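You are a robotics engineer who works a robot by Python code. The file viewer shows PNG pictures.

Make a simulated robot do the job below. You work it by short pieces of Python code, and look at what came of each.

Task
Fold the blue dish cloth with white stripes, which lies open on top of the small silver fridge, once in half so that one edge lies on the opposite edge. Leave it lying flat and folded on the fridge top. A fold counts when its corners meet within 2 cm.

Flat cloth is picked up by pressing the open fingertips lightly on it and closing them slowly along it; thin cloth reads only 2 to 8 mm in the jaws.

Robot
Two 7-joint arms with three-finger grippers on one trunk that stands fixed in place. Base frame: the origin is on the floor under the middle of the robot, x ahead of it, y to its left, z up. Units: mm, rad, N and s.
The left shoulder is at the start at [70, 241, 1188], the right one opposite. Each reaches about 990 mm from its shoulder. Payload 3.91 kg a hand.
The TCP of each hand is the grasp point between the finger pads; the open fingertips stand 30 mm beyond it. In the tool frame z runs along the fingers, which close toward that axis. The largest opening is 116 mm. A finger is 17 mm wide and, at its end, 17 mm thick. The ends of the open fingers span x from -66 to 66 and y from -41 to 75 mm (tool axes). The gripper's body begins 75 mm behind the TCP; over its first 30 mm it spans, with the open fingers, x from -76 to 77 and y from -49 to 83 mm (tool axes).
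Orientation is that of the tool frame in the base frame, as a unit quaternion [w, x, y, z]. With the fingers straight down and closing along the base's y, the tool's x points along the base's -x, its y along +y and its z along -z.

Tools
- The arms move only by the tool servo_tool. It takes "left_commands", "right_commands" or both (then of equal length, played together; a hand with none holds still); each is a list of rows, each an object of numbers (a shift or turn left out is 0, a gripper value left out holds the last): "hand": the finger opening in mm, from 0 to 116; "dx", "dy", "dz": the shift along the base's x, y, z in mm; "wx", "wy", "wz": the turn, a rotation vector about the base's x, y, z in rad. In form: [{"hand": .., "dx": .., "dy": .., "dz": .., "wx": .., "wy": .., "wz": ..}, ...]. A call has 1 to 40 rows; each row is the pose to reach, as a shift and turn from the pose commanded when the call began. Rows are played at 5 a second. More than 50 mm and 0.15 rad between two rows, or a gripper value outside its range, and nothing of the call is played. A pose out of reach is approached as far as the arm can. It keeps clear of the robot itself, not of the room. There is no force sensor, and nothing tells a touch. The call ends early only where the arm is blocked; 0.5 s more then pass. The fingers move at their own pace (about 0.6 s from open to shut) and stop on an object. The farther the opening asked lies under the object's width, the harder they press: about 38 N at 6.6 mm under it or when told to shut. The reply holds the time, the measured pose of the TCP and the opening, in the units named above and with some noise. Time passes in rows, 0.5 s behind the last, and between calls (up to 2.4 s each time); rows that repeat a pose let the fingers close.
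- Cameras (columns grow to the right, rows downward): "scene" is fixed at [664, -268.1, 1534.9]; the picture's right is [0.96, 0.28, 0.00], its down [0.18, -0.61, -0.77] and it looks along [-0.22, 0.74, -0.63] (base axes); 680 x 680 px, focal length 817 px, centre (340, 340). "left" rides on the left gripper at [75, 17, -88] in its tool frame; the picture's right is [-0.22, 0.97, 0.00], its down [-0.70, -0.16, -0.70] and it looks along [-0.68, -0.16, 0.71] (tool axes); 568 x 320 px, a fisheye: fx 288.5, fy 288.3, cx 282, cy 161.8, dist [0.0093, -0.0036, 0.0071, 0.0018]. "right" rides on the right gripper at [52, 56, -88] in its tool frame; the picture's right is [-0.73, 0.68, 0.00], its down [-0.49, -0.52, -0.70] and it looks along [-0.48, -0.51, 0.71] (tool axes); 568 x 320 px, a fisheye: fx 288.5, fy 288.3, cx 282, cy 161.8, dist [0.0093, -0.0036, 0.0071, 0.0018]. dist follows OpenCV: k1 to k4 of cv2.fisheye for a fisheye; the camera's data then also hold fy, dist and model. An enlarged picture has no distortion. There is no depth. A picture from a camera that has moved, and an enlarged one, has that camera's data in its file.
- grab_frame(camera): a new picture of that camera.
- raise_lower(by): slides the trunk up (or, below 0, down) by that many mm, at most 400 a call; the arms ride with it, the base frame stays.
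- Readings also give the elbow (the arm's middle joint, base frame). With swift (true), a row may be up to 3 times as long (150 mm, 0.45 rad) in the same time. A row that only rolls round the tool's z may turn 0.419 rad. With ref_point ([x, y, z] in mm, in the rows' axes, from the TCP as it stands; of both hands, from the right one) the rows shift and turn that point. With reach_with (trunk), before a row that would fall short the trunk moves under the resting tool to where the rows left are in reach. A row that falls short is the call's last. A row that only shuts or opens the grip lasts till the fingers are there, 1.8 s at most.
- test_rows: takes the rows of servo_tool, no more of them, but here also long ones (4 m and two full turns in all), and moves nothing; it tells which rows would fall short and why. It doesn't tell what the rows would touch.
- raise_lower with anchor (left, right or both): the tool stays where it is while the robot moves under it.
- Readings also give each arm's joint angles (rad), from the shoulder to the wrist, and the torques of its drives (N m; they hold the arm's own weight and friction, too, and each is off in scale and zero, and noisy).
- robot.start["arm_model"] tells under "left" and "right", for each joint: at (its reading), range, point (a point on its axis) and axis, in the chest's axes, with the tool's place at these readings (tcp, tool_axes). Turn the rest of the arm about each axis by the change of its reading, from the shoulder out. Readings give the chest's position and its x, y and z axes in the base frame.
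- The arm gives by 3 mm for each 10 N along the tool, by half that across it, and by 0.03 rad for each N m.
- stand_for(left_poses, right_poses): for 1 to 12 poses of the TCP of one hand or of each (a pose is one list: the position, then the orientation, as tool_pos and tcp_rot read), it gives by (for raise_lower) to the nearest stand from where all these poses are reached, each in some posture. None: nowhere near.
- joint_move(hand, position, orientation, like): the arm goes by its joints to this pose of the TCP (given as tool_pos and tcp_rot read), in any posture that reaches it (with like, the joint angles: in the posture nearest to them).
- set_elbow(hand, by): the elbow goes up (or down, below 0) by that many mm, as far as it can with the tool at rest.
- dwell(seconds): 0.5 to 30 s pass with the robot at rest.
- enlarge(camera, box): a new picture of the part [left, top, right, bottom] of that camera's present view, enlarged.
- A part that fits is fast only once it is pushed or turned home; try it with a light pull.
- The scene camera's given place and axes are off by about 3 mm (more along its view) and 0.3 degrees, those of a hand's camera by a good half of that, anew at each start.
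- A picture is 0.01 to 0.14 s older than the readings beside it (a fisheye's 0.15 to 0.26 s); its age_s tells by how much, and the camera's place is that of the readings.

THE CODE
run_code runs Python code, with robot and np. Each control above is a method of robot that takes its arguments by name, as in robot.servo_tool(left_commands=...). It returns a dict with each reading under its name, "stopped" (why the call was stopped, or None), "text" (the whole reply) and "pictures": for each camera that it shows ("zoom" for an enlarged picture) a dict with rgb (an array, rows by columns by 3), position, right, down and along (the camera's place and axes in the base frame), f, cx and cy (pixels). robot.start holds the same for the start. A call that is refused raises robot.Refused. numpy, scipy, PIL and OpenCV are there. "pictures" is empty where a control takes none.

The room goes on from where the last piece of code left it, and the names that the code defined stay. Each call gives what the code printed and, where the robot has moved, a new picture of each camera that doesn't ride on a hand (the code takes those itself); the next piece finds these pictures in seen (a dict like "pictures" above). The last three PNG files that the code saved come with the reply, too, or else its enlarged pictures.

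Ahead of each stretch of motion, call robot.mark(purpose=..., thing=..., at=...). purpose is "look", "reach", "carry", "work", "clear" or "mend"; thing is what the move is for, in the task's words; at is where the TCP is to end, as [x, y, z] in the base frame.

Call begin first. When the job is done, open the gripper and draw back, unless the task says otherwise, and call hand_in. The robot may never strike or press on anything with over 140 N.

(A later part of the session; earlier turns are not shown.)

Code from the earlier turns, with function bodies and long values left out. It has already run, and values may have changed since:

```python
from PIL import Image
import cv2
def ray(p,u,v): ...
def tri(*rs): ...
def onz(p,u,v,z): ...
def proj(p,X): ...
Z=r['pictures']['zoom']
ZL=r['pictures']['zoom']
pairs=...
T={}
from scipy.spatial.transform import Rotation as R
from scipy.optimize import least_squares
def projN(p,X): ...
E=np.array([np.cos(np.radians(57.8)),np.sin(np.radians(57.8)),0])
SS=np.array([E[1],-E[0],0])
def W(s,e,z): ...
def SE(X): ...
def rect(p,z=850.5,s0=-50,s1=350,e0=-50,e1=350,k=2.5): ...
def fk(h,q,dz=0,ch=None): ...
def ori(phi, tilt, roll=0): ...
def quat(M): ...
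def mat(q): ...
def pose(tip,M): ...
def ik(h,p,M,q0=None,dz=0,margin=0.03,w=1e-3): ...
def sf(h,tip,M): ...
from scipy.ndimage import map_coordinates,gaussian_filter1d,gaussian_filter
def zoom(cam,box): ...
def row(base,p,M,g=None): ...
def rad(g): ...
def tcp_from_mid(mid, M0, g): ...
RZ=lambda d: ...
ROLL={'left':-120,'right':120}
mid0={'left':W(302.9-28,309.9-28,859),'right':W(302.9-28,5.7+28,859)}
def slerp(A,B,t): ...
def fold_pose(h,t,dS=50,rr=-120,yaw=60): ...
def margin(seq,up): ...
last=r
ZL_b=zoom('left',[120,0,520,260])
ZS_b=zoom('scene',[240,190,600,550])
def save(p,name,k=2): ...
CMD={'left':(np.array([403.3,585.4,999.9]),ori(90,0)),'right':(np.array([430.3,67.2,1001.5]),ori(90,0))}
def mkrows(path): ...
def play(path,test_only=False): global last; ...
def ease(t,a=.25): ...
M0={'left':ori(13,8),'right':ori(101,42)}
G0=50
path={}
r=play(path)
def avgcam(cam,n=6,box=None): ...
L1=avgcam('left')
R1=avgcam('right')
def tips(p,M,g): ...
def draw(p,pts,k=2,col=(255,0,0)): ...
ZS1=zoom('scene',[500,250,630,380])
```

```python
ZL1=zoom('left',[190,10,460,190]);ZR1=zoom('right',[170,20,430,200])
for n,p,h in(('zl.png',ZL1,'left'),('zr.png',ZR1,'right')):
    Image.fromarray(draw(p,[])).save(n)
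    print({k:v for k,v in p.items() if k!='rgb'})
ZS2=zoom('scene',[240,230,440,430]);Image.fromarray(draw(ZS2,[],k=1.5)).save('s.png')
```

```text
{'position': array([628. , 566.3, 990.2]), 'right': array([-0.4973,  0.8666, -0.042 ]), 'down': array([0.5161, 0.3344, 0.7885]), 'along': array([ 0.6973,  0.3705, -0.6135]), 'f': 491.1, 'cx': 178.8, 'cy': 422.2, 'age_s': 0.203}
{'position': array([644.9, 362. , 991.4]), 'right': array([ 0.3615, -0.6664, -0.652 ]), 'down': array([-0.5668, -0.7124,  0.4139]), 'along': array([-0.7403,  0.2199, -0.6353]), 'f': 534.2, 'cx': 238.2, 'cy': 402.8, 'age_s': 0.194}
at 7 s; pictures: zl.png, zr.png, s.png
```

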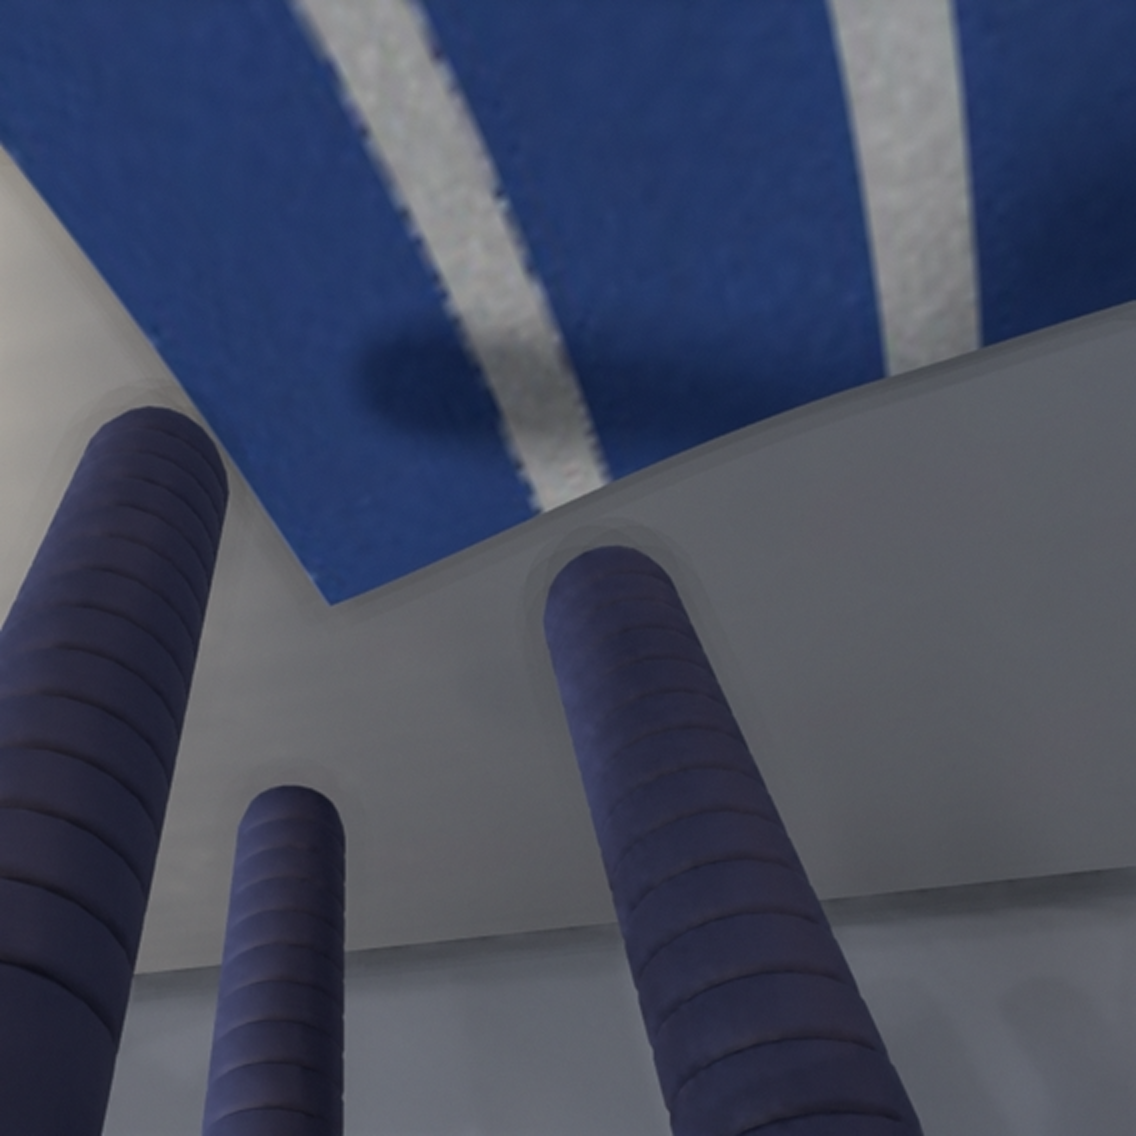

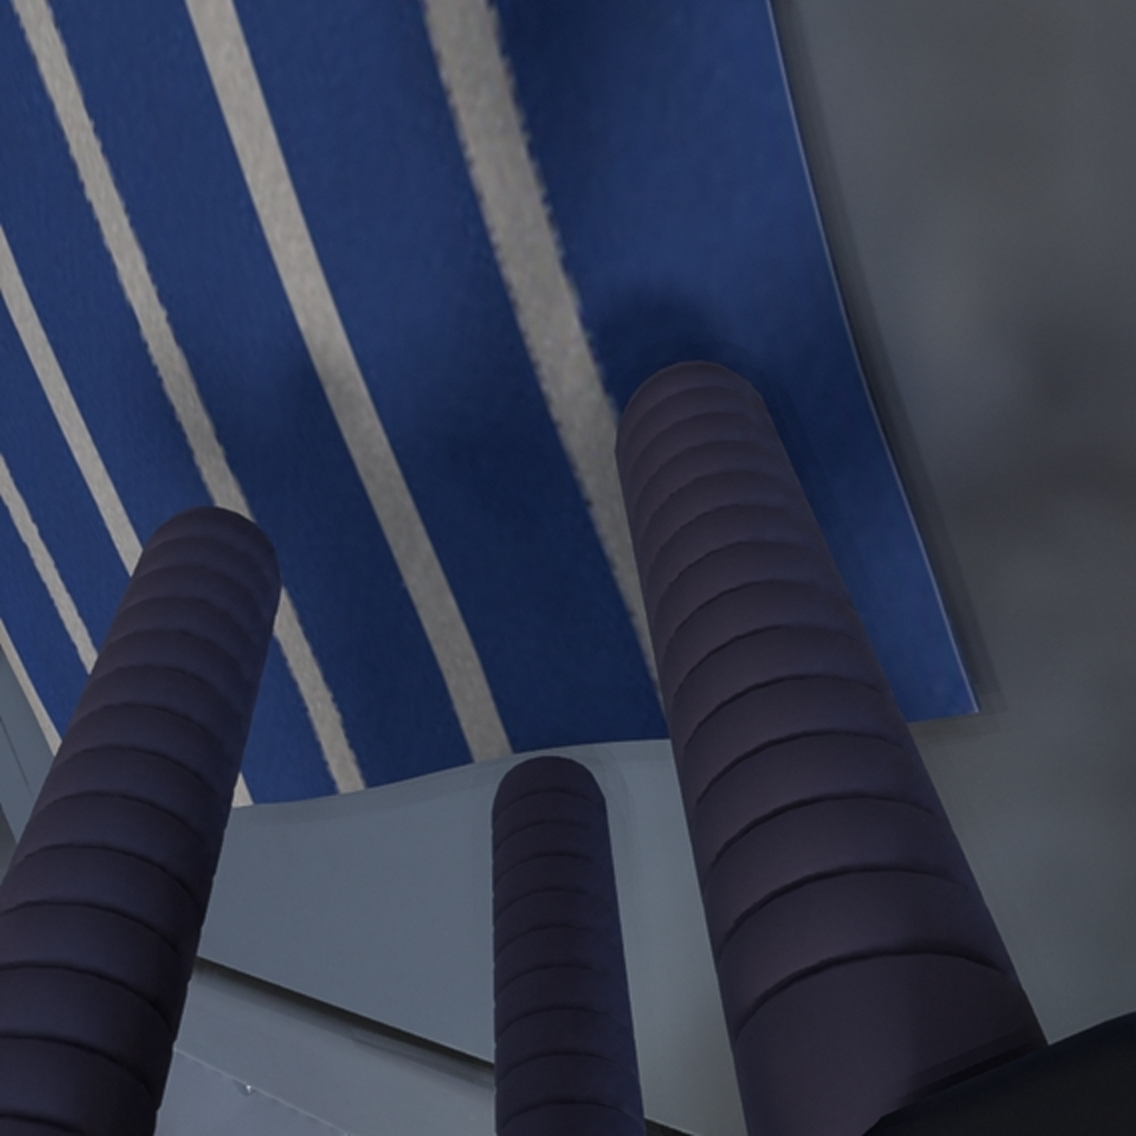

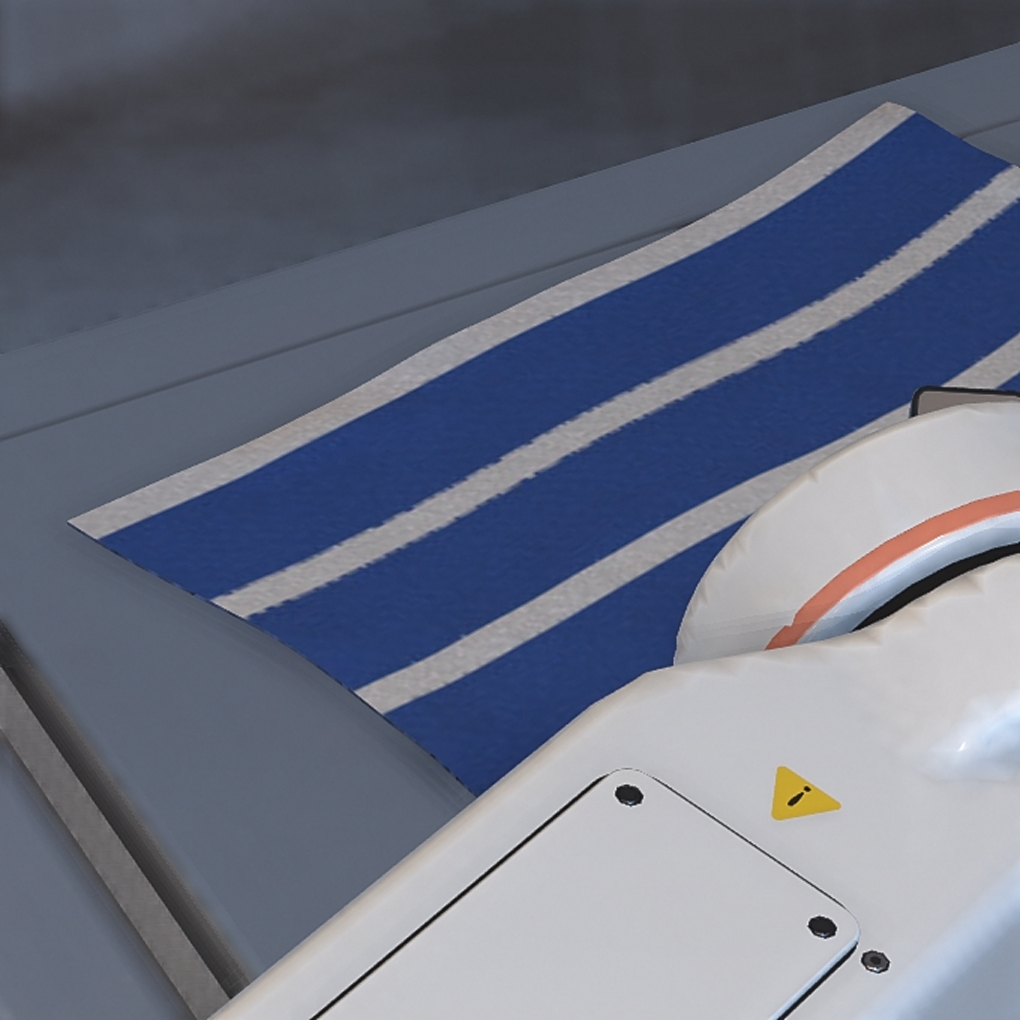

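```python
views={'S':(Z,'scene',None,2),'S1':(ZS1,'scene',None,1.5),'L0':(ZL,'left','l0',2),'Lb':(ZL_b,'left','lb',2),'L1':(ZL1,'left','l1',2),'R1':(ZR1,'right','r1',2)}
obs=[]
for n,(s,l) in pairs.items(): obs+= [('S',n,s),('L0',n,l)]
obs+=[('Lb','A',(101,106)),('Lb','B',(884,446)),('Lb','C',(548,821)),('Lb','D',(122,738)),('Lb','A1',(107,157)),('Lb','B1',(866,474)),
('L1','C',(332,604)),('L1','t6b',(540,512)),('L1','t6a',(611,481)),('L1','t5b',(888,377)),('L1','t5a',(982,347)),
('S1','C',(640,737)),('S1','t6a',(388,596)),('S1','t5a',(163,456)),('S1','t5b',(208,488)),
('R1','D',(975,711)),('R1','s5a',(472,763)),('R1','s4a',(339,793)),('R1','s3b',(254,804))]
sil=[('L1','left',2,[(157,407),(228,487),(92,438),(0,630),(135,975),(103,1130)]),('L1','left',1,[(292,785),(238,830),(344,835),(203,1130),(343,1130)]),('L1','left',0,[(612,545),(544,615),(672,580),(672,1130),(920,1130)]),
('R1','right',0,[(695,360),(616,445),(760,396),(752,1130),(1040,1035)]),('R1','right',2,[(213,505),(280,580),(145,546),(0,882),(155,1130)]),('R1','right',1,[(550,755),(492,812),(606,805),(496,1130),(645,1130)]),
('S1','left',2,[(463,712),(408,660),(517,665),(418,300),(533,240)]),('S1','left',1,[(752,577),(700,520),(809,525),(725,125),(839,120)]),('S1','left',0,[(405,491),(358,440),(361,260)])]
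names=sorted({o[1] for o in obs});T['t5b']=T['t5a']+10*SS
def unpack(x):
    d={};i=0
    for k in('scene','left','right','l0','lb','l1','r1','hleft','hright'): d[k]=x[i:i+6];i+=6
    d['z']=x[i];d['fr']=x[i+1];d['fz']=x[i+2];i+=3
    d['P']={n:x[i+3*j:i+3*j+3] for j,n in enumerate(names)}
    return d
def camfix(p,d,cam,shot=None):
    B=np.c_[p['right'],p['down'],p['along']];u,_,vt=np.linalg.svd(B);B=u@vt
    e=d[cam]+(d[shot] if shot else 0)
    pos=p['position']+B@e[:3];B=B@R.from_rotvec(e[3:]/1000).as_matrix()
    return {**p,'position':pos,'right':B[:,0],'down':B[:,1],'along':B[:,2]}
def res(x,show=False):
    d=unpack(x);o=[]
    cams={k:camfix(v[0],d,v[1],v[2]) for k,v in views.items()}
    for v,n,uv in obs:
        k=views[v][3];e=(proj(cams[v],d['P'][n])-(np.array(uv)+.5)/k+.5)/(1.0 if v!='L1' else 1.5);o+=list(e)
        if show and abs(e).max()>1.5:print(v,n,e.round(1))
    for v,h,f,pts in sil:
        k=views[v][3];p,M=CMD[h];e=d['h'+h];M=R.from_rotvec(e[3:]/1000).as_matrix()@M;c=tips(p+e[:3],M,50.5)[f]+d['fz']*M[:,2]
        ee=[]
        for uv in pts:
            O_,D_=ray(cams[v],*((np.array(uv)+.5)/k-.5));ax=-M[:,2]
            t=np.linalg.lstsq(np.c_[D_,-ax],c-O_,rcond=None)[0][1];cc=c+max(t,0)*ax
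            ee.append((np.linalg.norm(np.cross(cc-O_,D_))-8.5-d['fr'])/.25)
        o+=ee
        if show:print(v,f,np.round(ee,1))
    o+=list(d['scene']/[3,3,4,4,4,4])
    for k in('left','right'):o+=list(d[k]/[1.8,1.8,2.2,3,3,3])
    for k in('l0','lb','l1','r1'):o+=list(d[k]/[.7,.7,.7,2,2,2])
    for k in('hleft','hright'):o+=list(d[k]/[.5,.5,.5,3,3,3])
    o+=[(d['P'][n][2]-d['z'])/.6 for n in names]+[d['fr']/.5,d['fz']/1.0]
    return np.array(o)
x0=np.r_[np.zeros(54),850.5,0,0,np.concatenate([T[n] for n in names])]
s=least_squares(res,x0,loss='soft_l1',f_scale=2);res(s.x,True);CAL=unpack(s.x)
cov=np.linalg.inv(s.jac.T@s.jac)
for k in CAL:
    if k!='P':print(k,np.round(CAL[k],2))
print('sd z',cov[54,54]**.5)
for n in ['A','B','C','D','t6a','t6b','t5a','s6a','s6b','s5a']:print(n,CAL['P'][n].round(1),SE(CAL['P'][n]).round(1))
```

```text
L1 2 [ 0.1 -0.  -0.2  0.4  0.7  0.4]
L1 1 [-0.4  0.3 -0.8 -0.2 -0.1]
L1 0 [ 0.5 -0.1 -0.   0.1 -0.5]
R1 0 [ 0.5  0.1 -0.5 -0.7 -0.8]
R1 2 [ 0.6 -0.4 -0.8  0.5  0.3]
R1 1 [-0.1 -0.4  0.3 -0.2  0. ]
S1 2 [-0.4 -0.2  0.6 -0.3 -0.2]
S1 1 [ 0.1  0.4  0.2  0.2 -0.2]
S1 0 [-0.1  0.5  0.9]
scene [-1.41 -1.72  1.12 -0.58  0.02  0.73]
left [ 0.68  1.9   0.72 -1.    1.99  2.1 ]
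right [-1.53  0.67 -2.62  0.58 -0.    0.61]
l0 [ 0.31 -0.39 -0.83  1.59  0.56  1.09]
lb [-0.05  0.38  0.3  -0.71  0.09  0.09]
l1 [-0.15  0.27  0.53 -1.27  0.19 -0.26]
r1 [-0.22  0.1  -0.23  0.26 -0.    0.27]
hleft [-0.56 -0.16  0.27 -2.19 -1.17  0.38]
hright [ 0.38 -0.12 -0.68 -0.01 -1.03  0.69]
z 851.45
fr -0.11
fz -0.16
sd z 0.906002203469714
A [310.5 514.5 851.5] [ -1.    1.2 851.5]
B [473.2 771.2 851.4] [-1.000e-01  3.052e+02  8.514e+02]
C [731.9 614.7 850.7] [302.2 310.6 850.7]
D [569.5 358.  851.4] [301.5   6.8 851.4]
t6a [688.  640.6 851.1] [251.2 309.1 851.1]
t6b [697.6 634.4 851.3] [262.6 309.  851.3]
t5a [646.1 669.5 851.3] [200.4 311.3 851.3]
s6a [529.1 388.  851.5] [251.4  10.7 851.5]
s6b [538.5 381.  851.5] [263.    9.8 851.5]
s5a [488.4 417.3 851.9] [201.3  13.8 851.9]
at 7 s; pictures: none, as the robot has not moved
```

```python
ZC=851.4
mid1={'left':W(273.5,280.5,ZC+8.4-2.2),'right':W(270.8,38.6,ZC+8.4-1.8)}
path={}
for h in M0:
    M=M0[h]@RZ(ROLL[h]);p=tcp_from_mid(mid1[h],M0[h],G0)
    path[h]=[]
    for t,tz in((.5,.3),(.9,.62),(1,.84),(1,.95),(1,1)):
        q=CMD[h][0]+(p-CMD[h][0])*[t,t,tz];path[h].append((q,M,G0))
robot.mark(purpose='reach',thing='two corners of the dish cloth',at=[float(v) for v in path['left'][-1][0].round()])
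r=play(path)
ZL2=zoom('left',[190,10,460,190]);ZR2=zoom('right',[170,20,430,200]);ZS3=zoom('scene',[510,280,620,390])
save(ZL2,'zl.png',1.5);save(ZR2,'zr.png',1.5);save(ZS3,'s.png',1.3)
```

```text
left 5 rows, max step [10.079  0.   ]
right 5 rows, max step [10.244  0.   ]
every row is in reach
time_s: 7.8
left_tool_pos: [703.6, 606.8, 884.3]
left_tcp_rot: [0.07, -0.365, 0.928, -0.011]
left_finger_gap: 50.6
left_joint angles: [2.08, 0.251, -0.663, 1.007, 0.927, -1.227, 0.284]
left_joint torques: [26.19, -6.8, -4.23, -9.72, 0.1, 0.05, 0.05]
left_elbow: [390.6, 352.7, 1237.0]
right_tool_pos: [560.9, 398.1, 886.7]
right_tcp_rot: [-0.327, 0.76, 0.541, 0.15]
right_finger_gap: 49.9
right_joint angles: [1.574, -0.293, 1.47, 0.915, 1.826, 1.038, -0.497]
right_joint torques: [21.28, 0.12, 9.06, -1.62, -0.04, -0.03, 0.25]
right_elbow: [415.0, -102.8, 1084.1]
left joints allow a turn about the tool's z of: [4.014, -2.793]
right joints allow a turn about the tool's z of: [3.665, -2.443]
trunk travel left (down, up): [-625.0, 215.0]
chest position: [4.7, 3.0, 1087.1]
chest axes: [[1.0, 0.0, -0.0042], [0.0, 1.0, -0.0022], [0.0042, 0.0022, 1.0]]
left pos err [-1.3 -0.8  3.1] rot err [-0.    -0.002 -0.001]
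right pos err [ 0.1 -1.3  1.5] rot err [ 0.003 -0.    -0.002]
at 8 s; pictures: scene, zl.png, zr.png, s.png
```

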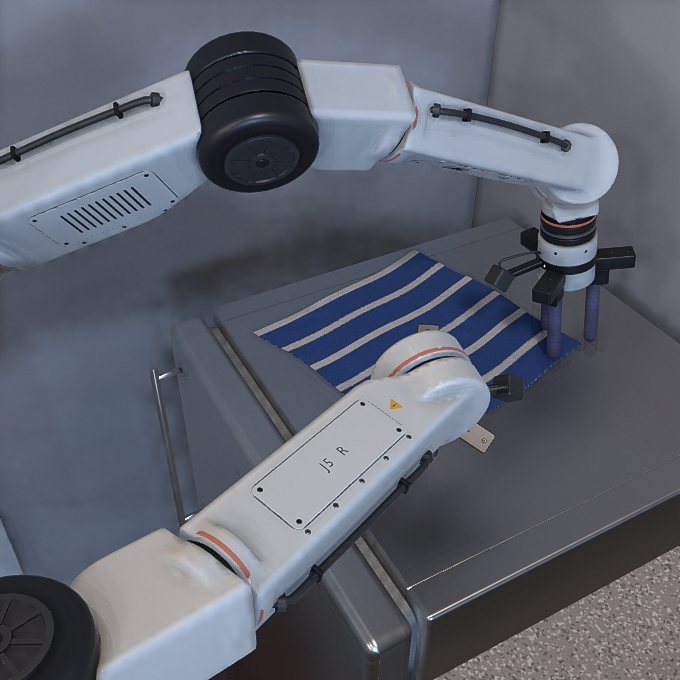

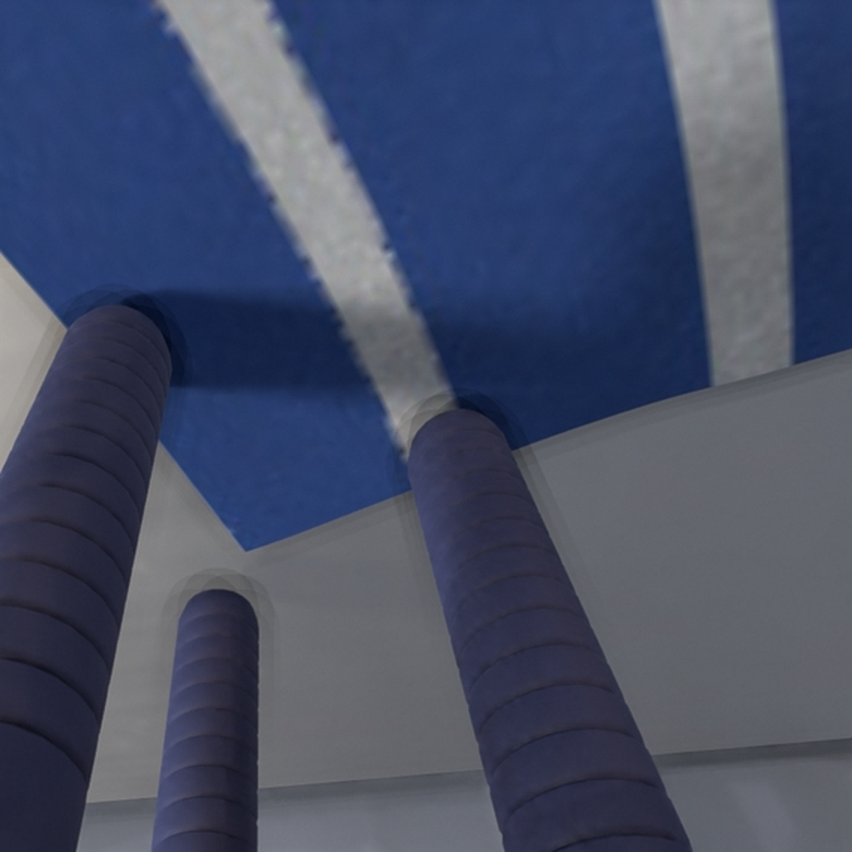

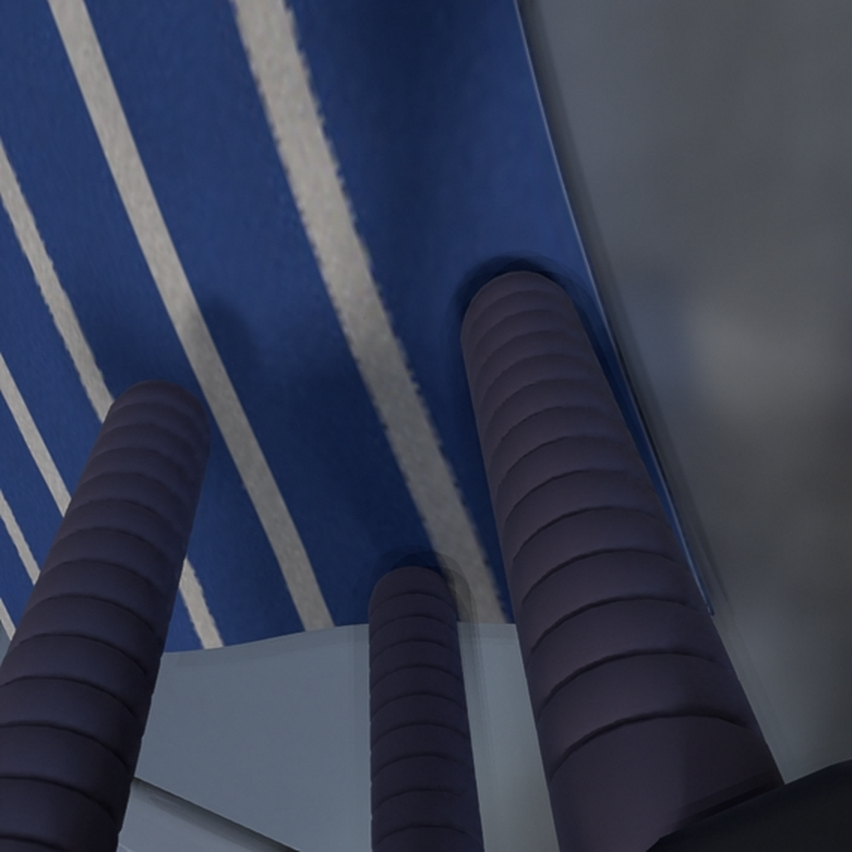

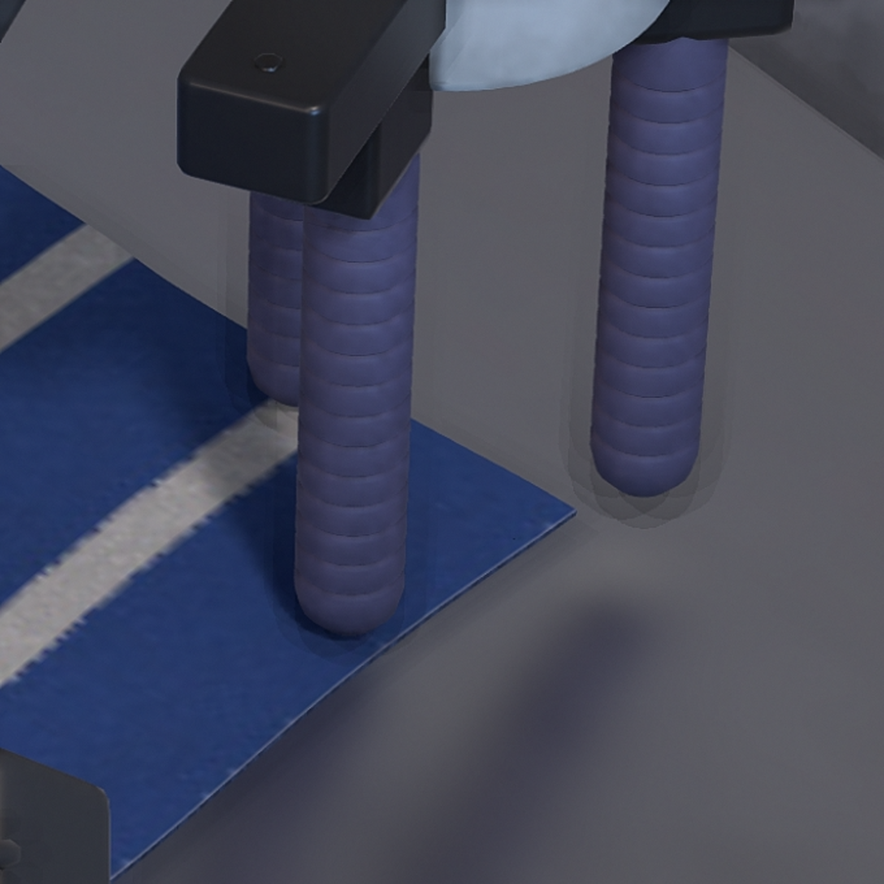

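```python
print(ZL2['position'],ZR2['position'])
ZL3=zoom('left',[190,10,460,190]);ZR3=zoom('right',[170,20,430,200]);print(ZL3['position'],ZR3['position'])
for h,o in(('left',[75,17,-88]),('right',[52,56,-88])):print(h,'cmd cam',(CMD[h][0]+CMD[h][1]@o).round(1))
def locate(p,cam,ob,k):
    c=camfix(p,CAL,cam)
    def f(t):
        cc={**c,'position':c['position']+t}
        return np.concatenate([proj(cc,CAL['P'][n])-(np.array(uv)+.5)/k+.5 for n,uv in ob])
    s=least_squares(f,np.zeros(3));return s.x.round(2),s.fun.round(1)
print(locate(ZL2,'left',[('C',(246,551)),('t5b',(712,386)),('t5a',(794,364))],1.5))
ZS4=zoom('scene',[510,280,620,390])
c=camfix(ZS4,CAL,'scene')
im=draw(c,[],k=1.5)
for X in tips(*CMD['left'],50.5):
    u,v=proj(c,X);rr=8.4*c['f']/((X-c['position'])@c['along'])
    cv2.circle(im,(int((u+.5)*1.5),int((v+.5)*1.5)),int(rr*1.5),(255,255,0),1)
Image.fromarray(im).save('s.png');save(ZL3,'zl.png',1.5)
```

```text
[625.3 566.  960.9] [643.1 365.7 963.9]
[625.3 566.  960.9] [643.1 365.7 963.9]
left cmd cam [627.2 566.3 958.1]
right cmd cam [642.7 368.2 962. ]
(array([ 1.19, -1.64,  0.61]), array([-0.6, -0.9,  1.3, -0.1, -0.9,  0.8]))
at 8 s; pictures: s.png, zl.png
```

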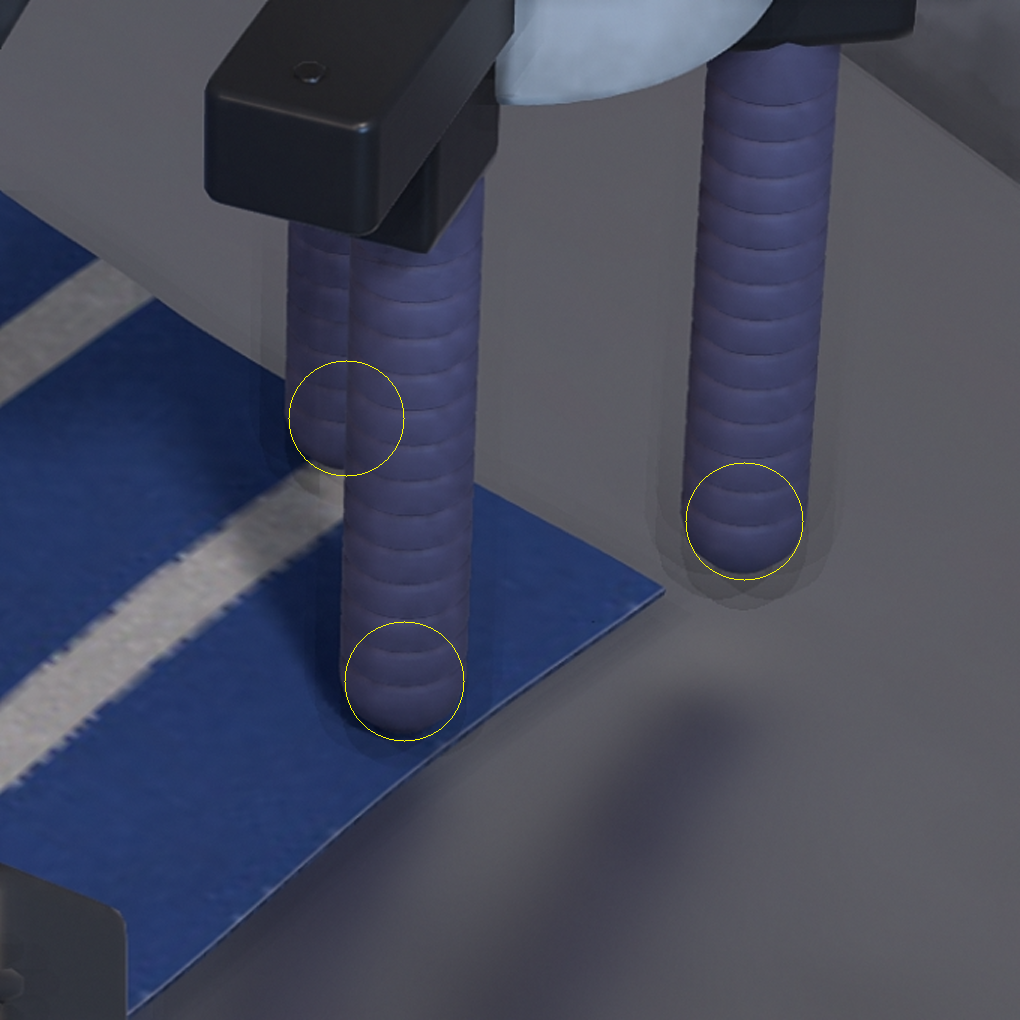

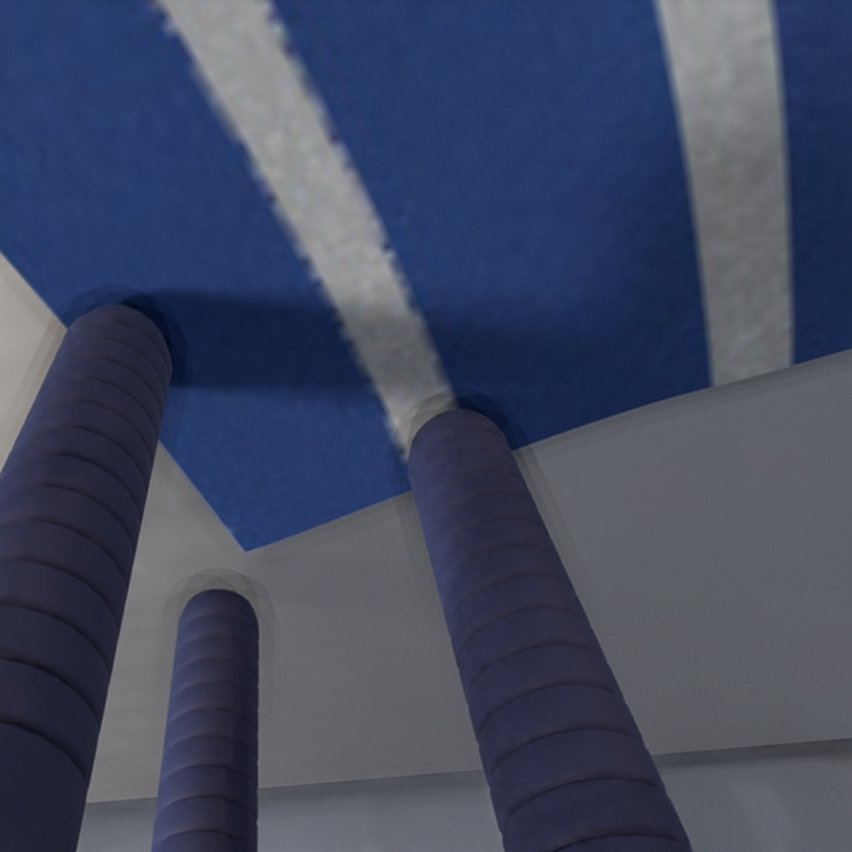

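```python
inw={'left':(-SS-E)/2**.5,'right':(-SS+E)/2**.5}
extra={'left':1.5,'right':.5}
gs=[50,46,42,38,34,30,26,22,18,14,10,5,0,0]
path={};mid2={}
for h in M0:
    M=M0[h]@RZ(ROLL[h]);path[h]=[]
    for g in gs:
        ge=max(g,5);m=mid1[h]-[0,0,extra[h]]+inw[h]*14*(50-ge)/45
        path[h].append((tcp_from_mid(m,M0[h],ge),M,g))
    mid2[h]=m
robot.mark(purpose='work',thing='pinch the two corners of the dish cloth',at=[float(v) for v in path['left'][-1][0].round()])
r=play(path)
ZL2=zoom('left',[150,0,440,260]);ZR2=zoom('right',[150,0,440,260]);ZS3=zoom('scene',[490,280,620,410])
save(ZL2,'zl.png',1.5);save(ZR2,'zr.png',1.5);save(ZS3,'s.png',1.3)
```

```text
left 14 rows, max step [2.799 0.   ]
right 14 rows, max step [1.046 0.   ]
every row is in reach
time_s: 11.0
left_tool_pos: [678.7, 600.6, 882.0]
left_tcp_rot: [0.069, -0.366, 0.928, -0.01]
left_finger_gap: 8.4
left_joint angles: [2.142, 0.22, -0.672, 1.15, 0.911, -1.15, 0.211]
left_joint torques: [23.4, -7.56, -4.01, -7.56, 0.0, -0.19, -0.04]
left_elbow: [384.4, 341.7, 1256.9]
right_tool_pos: [558.6, 403.1, 879.9]
right_tcp_rot: [-0.327, 0.759, 0.542, 0.152]
right_finger_gap: 8.3
right_joint angles: [1.56, -0.309, 1.466, 0.894, 1.82, 1.031, -0.506]
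right_joint torques: [20.44, -1.8, 7.99, -1.47, -0.23, -0.05, 0.1]
right_elbow: [413.8, -95.9, 1082.2]
left joints allow a turn about the tool's z of: [4.014, -2.793]
right joints allow a turn about the tool's z of: [3.665, -2.443]
trunk travel left (down, up): [-625.0, 215.0]
chest position: [3.9, 0.7, 1086.5]
chest axes: [[1.0, 0.0, -0.0037], [0.0, 1.0, -0.0015], [0.0037, 0.0015, 1.0]]
left pos err [-1.6 -1.4  3.8] rot err [0.001 0.    0.001]
right pos err [-0.7 -1.7  2.7] rot err [ 0.006 -0.004 -0.001]
at 11 s; pictures: scene, zl.png, zr.png, s.png
```

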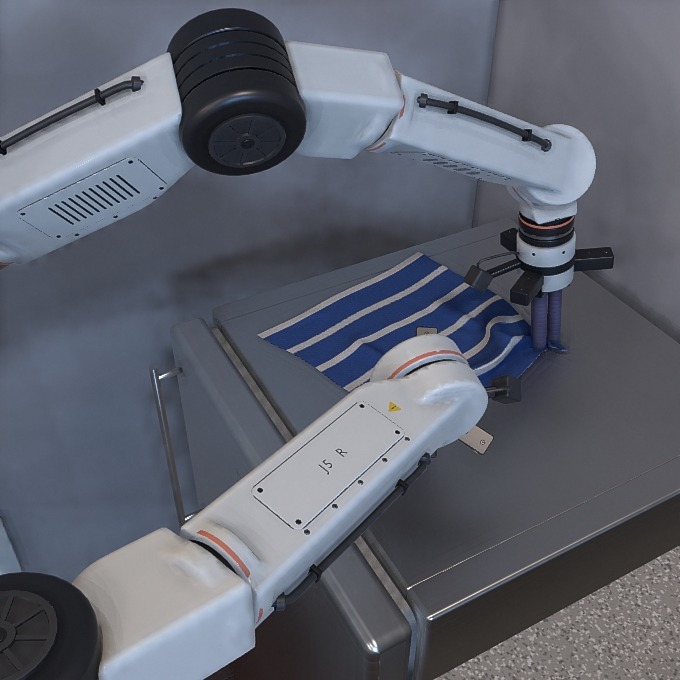

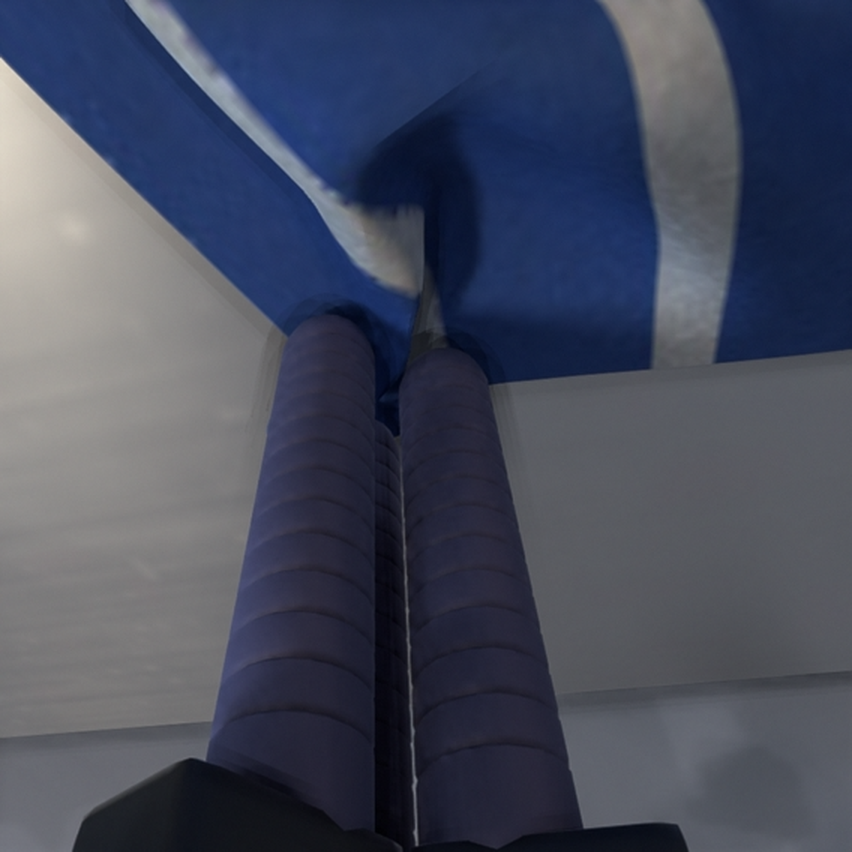

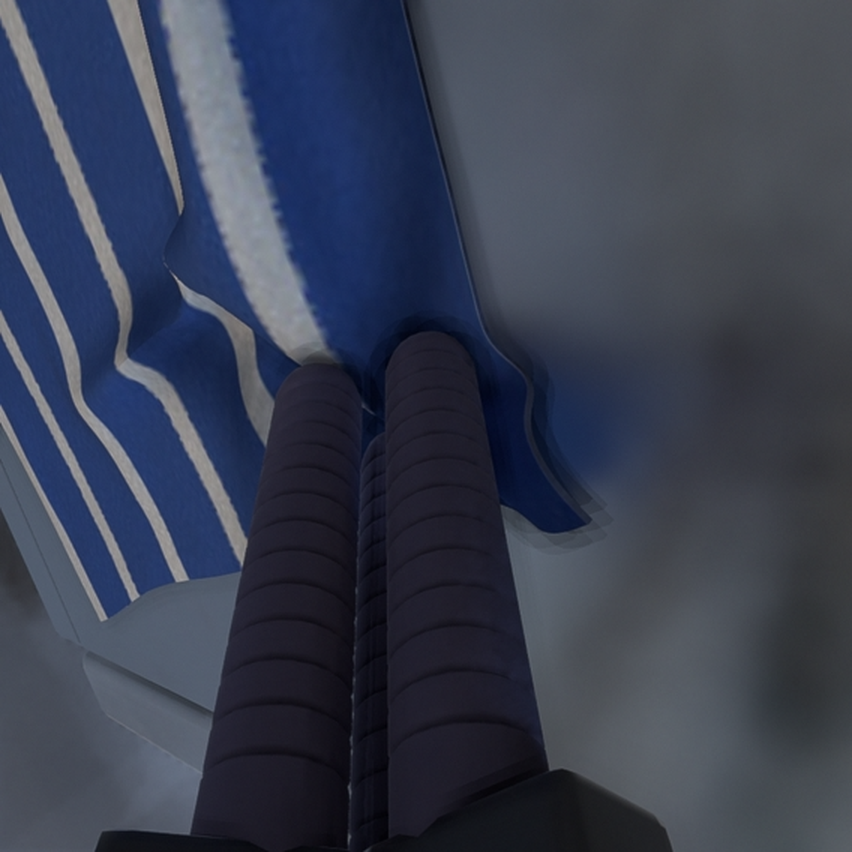

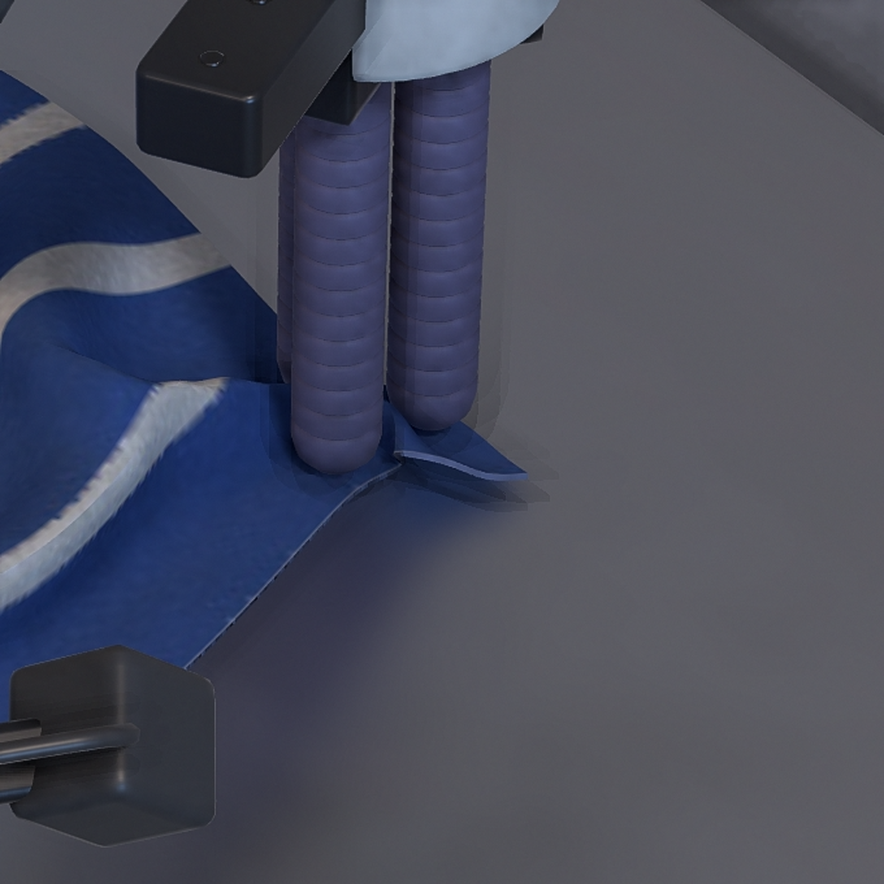

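```python
MS={h:CMD[h][1].copy() for h in CMD}
OFF={h:MS[h].T@(21.5*M0[h][:,2]-0.5*rad(8.4)*M0[h][:,1]) for h in CMD}
def pinch(h): return CMD[h][0]+CMD[h][1]@OFF[h]
def lean(az,deg):
    a=np.radians(az);return R.from_rotvec(np.radians(deg)*np.array([-np.sin(a),np.cos(a),0])).as_matrix()
def ML(th,yaw,az=165): return lean(az,th)@RZ(yaw)@MS['left']
def MR(ph,t,roll): return ori(ph,t,120+roll)
ST={h:SE(pinch(h)) for h in CMD};print(ST)
def P_(h,sez,M,g=0): return (W(*sez)-M@OFF[h],M,g)
path={'left':[],'right':[]}
N=10
for i in range(1,N+1):
    t=float(ease(i/N,.3))
    s=263+14*np.sin(t*np.pi/2);z=856.5+90*t
    path['left'].append(P_('left',(ST['left'][0]+s-263,ST['left'][1]-13*t,z),ML(14*t**1.5,10*t**1.5)))
    path['right'].append(P_('right',(ST['right'][0]+s-263+2*t,ST['right'][1]-1*t,z+.6),MR(101-2*t,42+3*t,-40*t**1.5)))
robot.mark(purpose='work',thing='fold the dish cloth in half',at=[float(v) for v in W(80,255,895).round()])
r=play(path)
def looks(sbox=[240,190,620,570],lb=[100,0,480,320],rb=[100,0,480,320]):
    global VS,VL,VR
    VS=zoom('scene',sbox);VL=zoom('left',lb);VR=zoom('right',rb)
    save(VS,'s.png',1.7);save(VL,'zl.png',1.7);save(VR,'zr.png',1.7)
looks()
```

```text
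{'left': array([263.00739482, 270.00323961, 855.98170286]), 'right': array([261.33291506,  48.03902506, 856.93123898])}
left 10 rows, max step [13.247  0.054]
right 10 rows, max step [13.072  0.123]
every row is in reach
time_s: 14.2
left_tool_pos: [679.0, 584.6, 969.5]
left_tcp_rot: [0.158, -0.444, 0.878, -0.086]
left_finger_gap: 8.4
left_joint angles: [2.381, 0.183, -0.688, 1.353, 1.012, -1.035, 0.208]
left_joint torques: [22.88, -10.15, -3.79, -10.0, 0.3, 0.21, 0.06]
left_elbow: [336.3, 331.0, 1330.6]
right_tool_pos: [566.6, 390.8, 964.9]
right_tcp_rot: [-0.27, 0.537, 0.751, 0.273]
right_finger_gap: 8.3
right_joint angles: [1.644, -0.23, 1.574, 0.988, 1.789, 1.082, -1.119]
right_joint torques: [25.1, 0.71, 12.21, -1.56, 0.53, -0.57, 0.19]
right_elbow: [423.2, -125.1, 1115.8]
left joints allow a turn about the tool's z of: [4.189, -2.793]
right joints allow a turn about the tool's z of: [4.363, -1.745]
trunk travel left (down, up): [-625.0, 215.0]
chest position: [4.5, 2.7, 1087.6]
chest axes: [[1.0, 0.0, -0.0046], [0.0, 1.0, -0.0023], [0.0046, 0.0023, 1.0]]
left pos err [-0.8 -0.9  0.9] rot err [-0.004  0.003 -0.   ]
right pos err [-1.7 -1.9 -0.8] rot err [ 0.002  0.004 -0.001]
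at 16 s; pictures: scene, s.png, zl.png, zr.png
```

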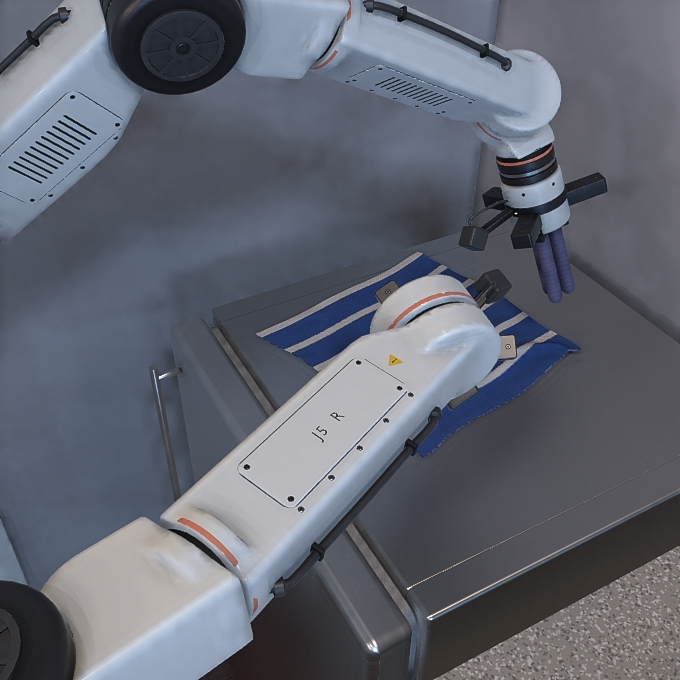

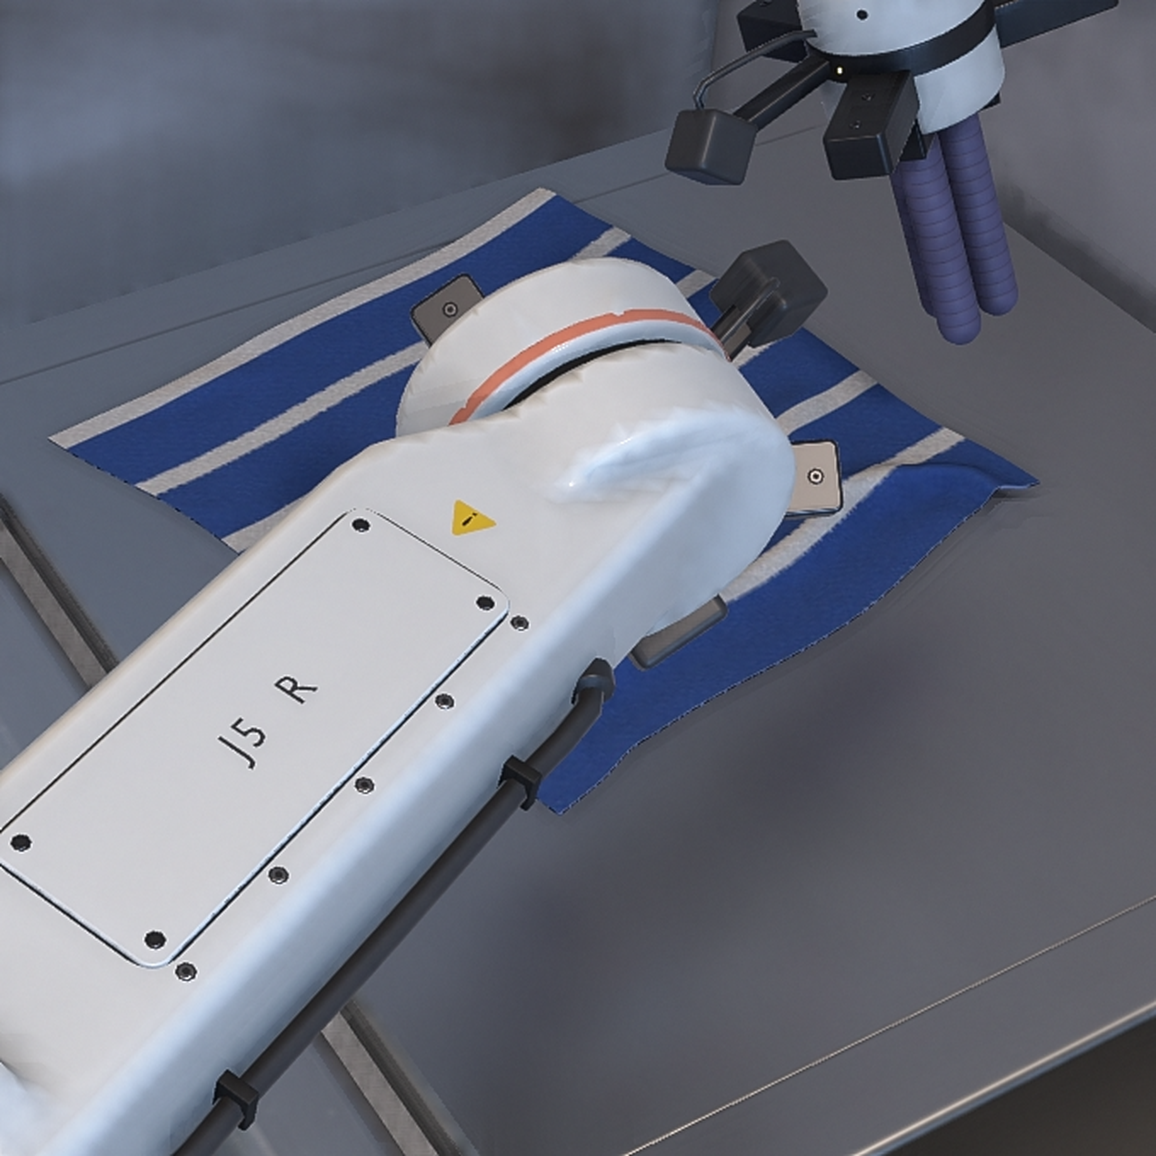

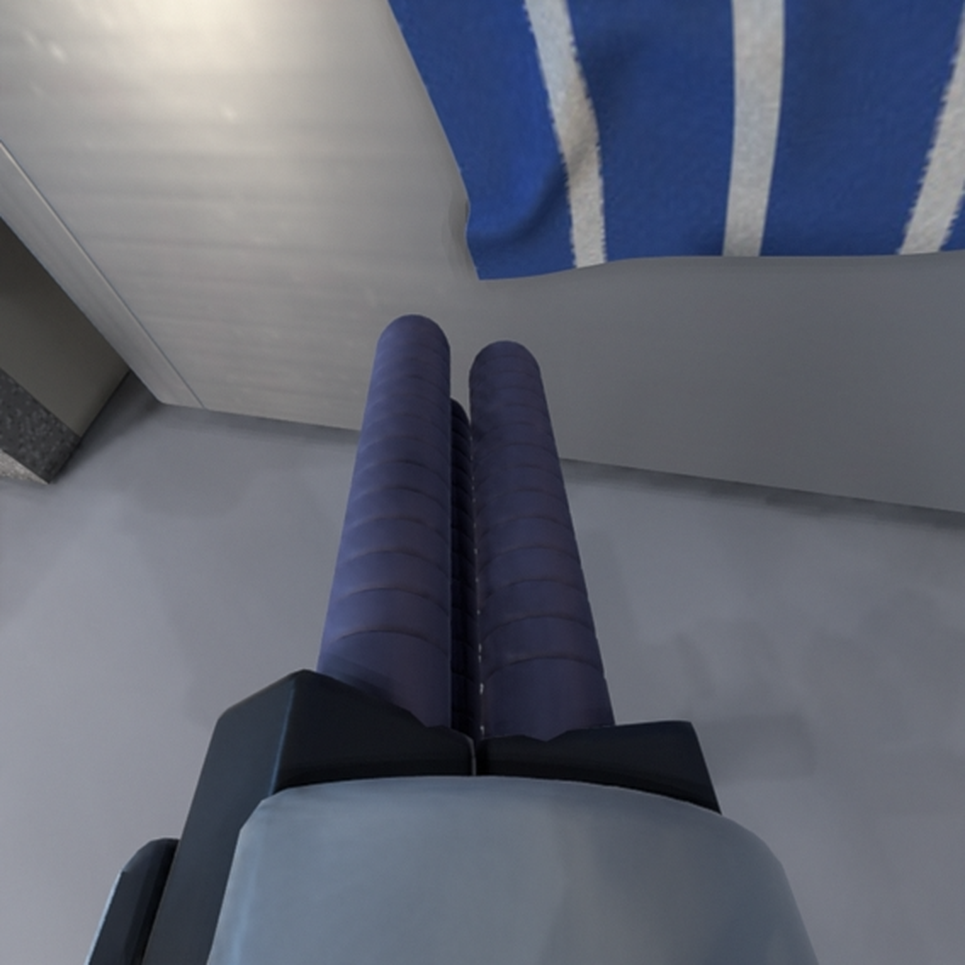

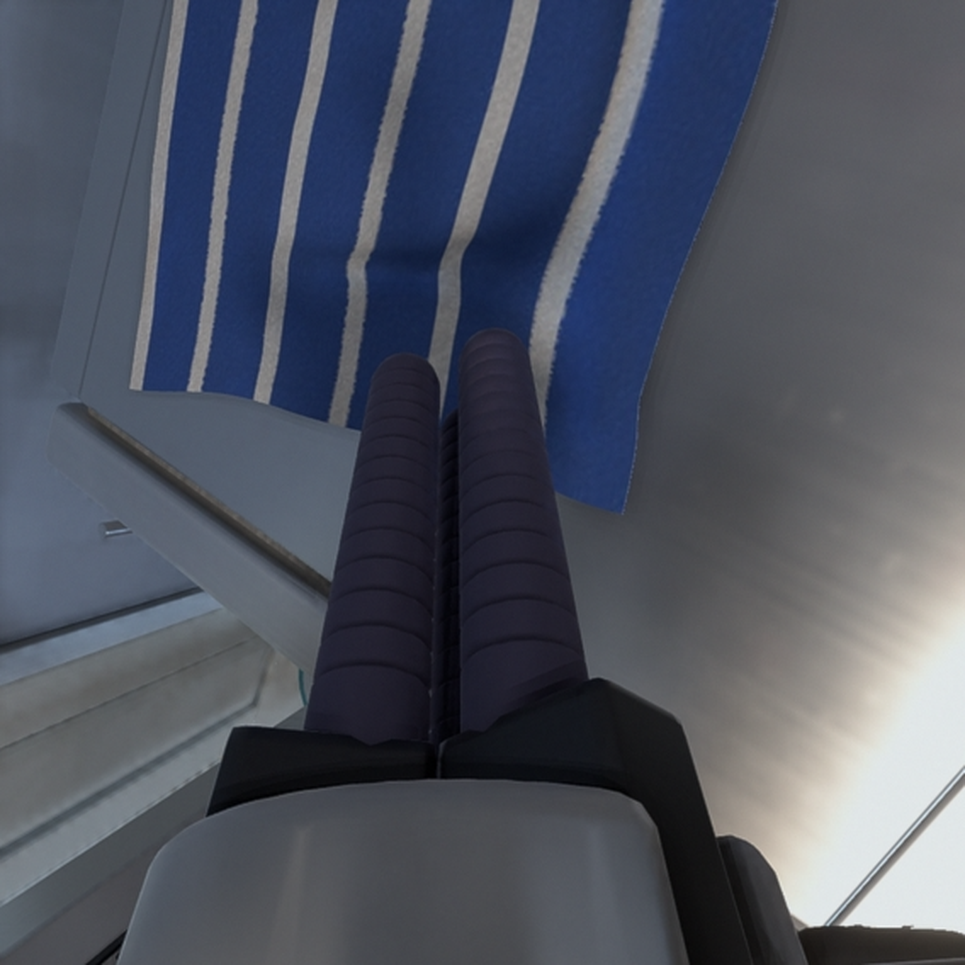

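```python
cS=camfix(Z,CAL,'scene');cL0=camfix(ZL,CAL,'left','l0');cLb=camfix(ZL_b,CAL,'left','lb')
# groove line on the fridge top, seen from three views
def groove(c,z,xs):
    out=[]
    g=c['rgb'].astype('f4').mean(2)
    for x in xs:
        d=np.arange(-12,12,.1);acc=0
        for dx in np.arange(-8,8,1.):
            X=np.array([x+dx,x+dx+264.,z])+d[:,None]*np.array([-.7071,.7071,0])
            u,v=projN(c,X);acc=acc+map_coordinates(g,[v,u],order=1)
        a=acc-gaussian_filter1d(acc,30);out.append(round(d[np.argmax(abs(a[15:-15]))+15],1))
    return out
for z in (847,849,851):
    print(z,[groove(c,z,[330,350,370,520,550]) for c in (cS,cL0,cLb)])
a=zoom('scene',[530,310,600,380]);save(a,'s.png',1.4)
a=zoom('right',[240,70,340,170]);save(a,'zr.png',1.5)
a=zoom('left',[240,50,340,150]);save(a,'zl.png',1.5)
```

```text
847 [[np.float64(4.6), np.float64(4.5), np.float64(4.4), np.float64(3.7), np.float64(3.7)], [np.float64(0.7), np.float64(0.6), np.float64(0.5), np.float64(0.3), np.float64(-1.0)], [np.float64(0.8), np.float64(0.7), np.float64(0.7), np.float64(-0.7), np.float64(-0.6)]]
849 [[np.float64(2.1), np.float64(2.0), np.float64(2.0), np.float64(1.4), np.float64(1.2)], [np.float64(0.7), np.float64(0.7), np.float64(0.6), np.float64(0.3), np.float64(-1.0)], [np.float64(0.8), np.float64(0.8), np.float64(0.7), np.float64(-0.6), np.float64(-0.5)]]
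851 [[np.float64(-0.3), np.float64(-0.4), np.float64(-0.5), np.float64(-1.1), np.float64(-1.3)], [np.float64(0.7), np.float64(0.7), np.float64(0.6), np.float64(0.3), np.float64(-1.0)], [np.float64(0.8), np.float64(0.8), np.float64(0.7), np.float64(-0.5), np.float64(-0.5)]]
at 20 s; pictures: s.png, zr.png, zl.png
```

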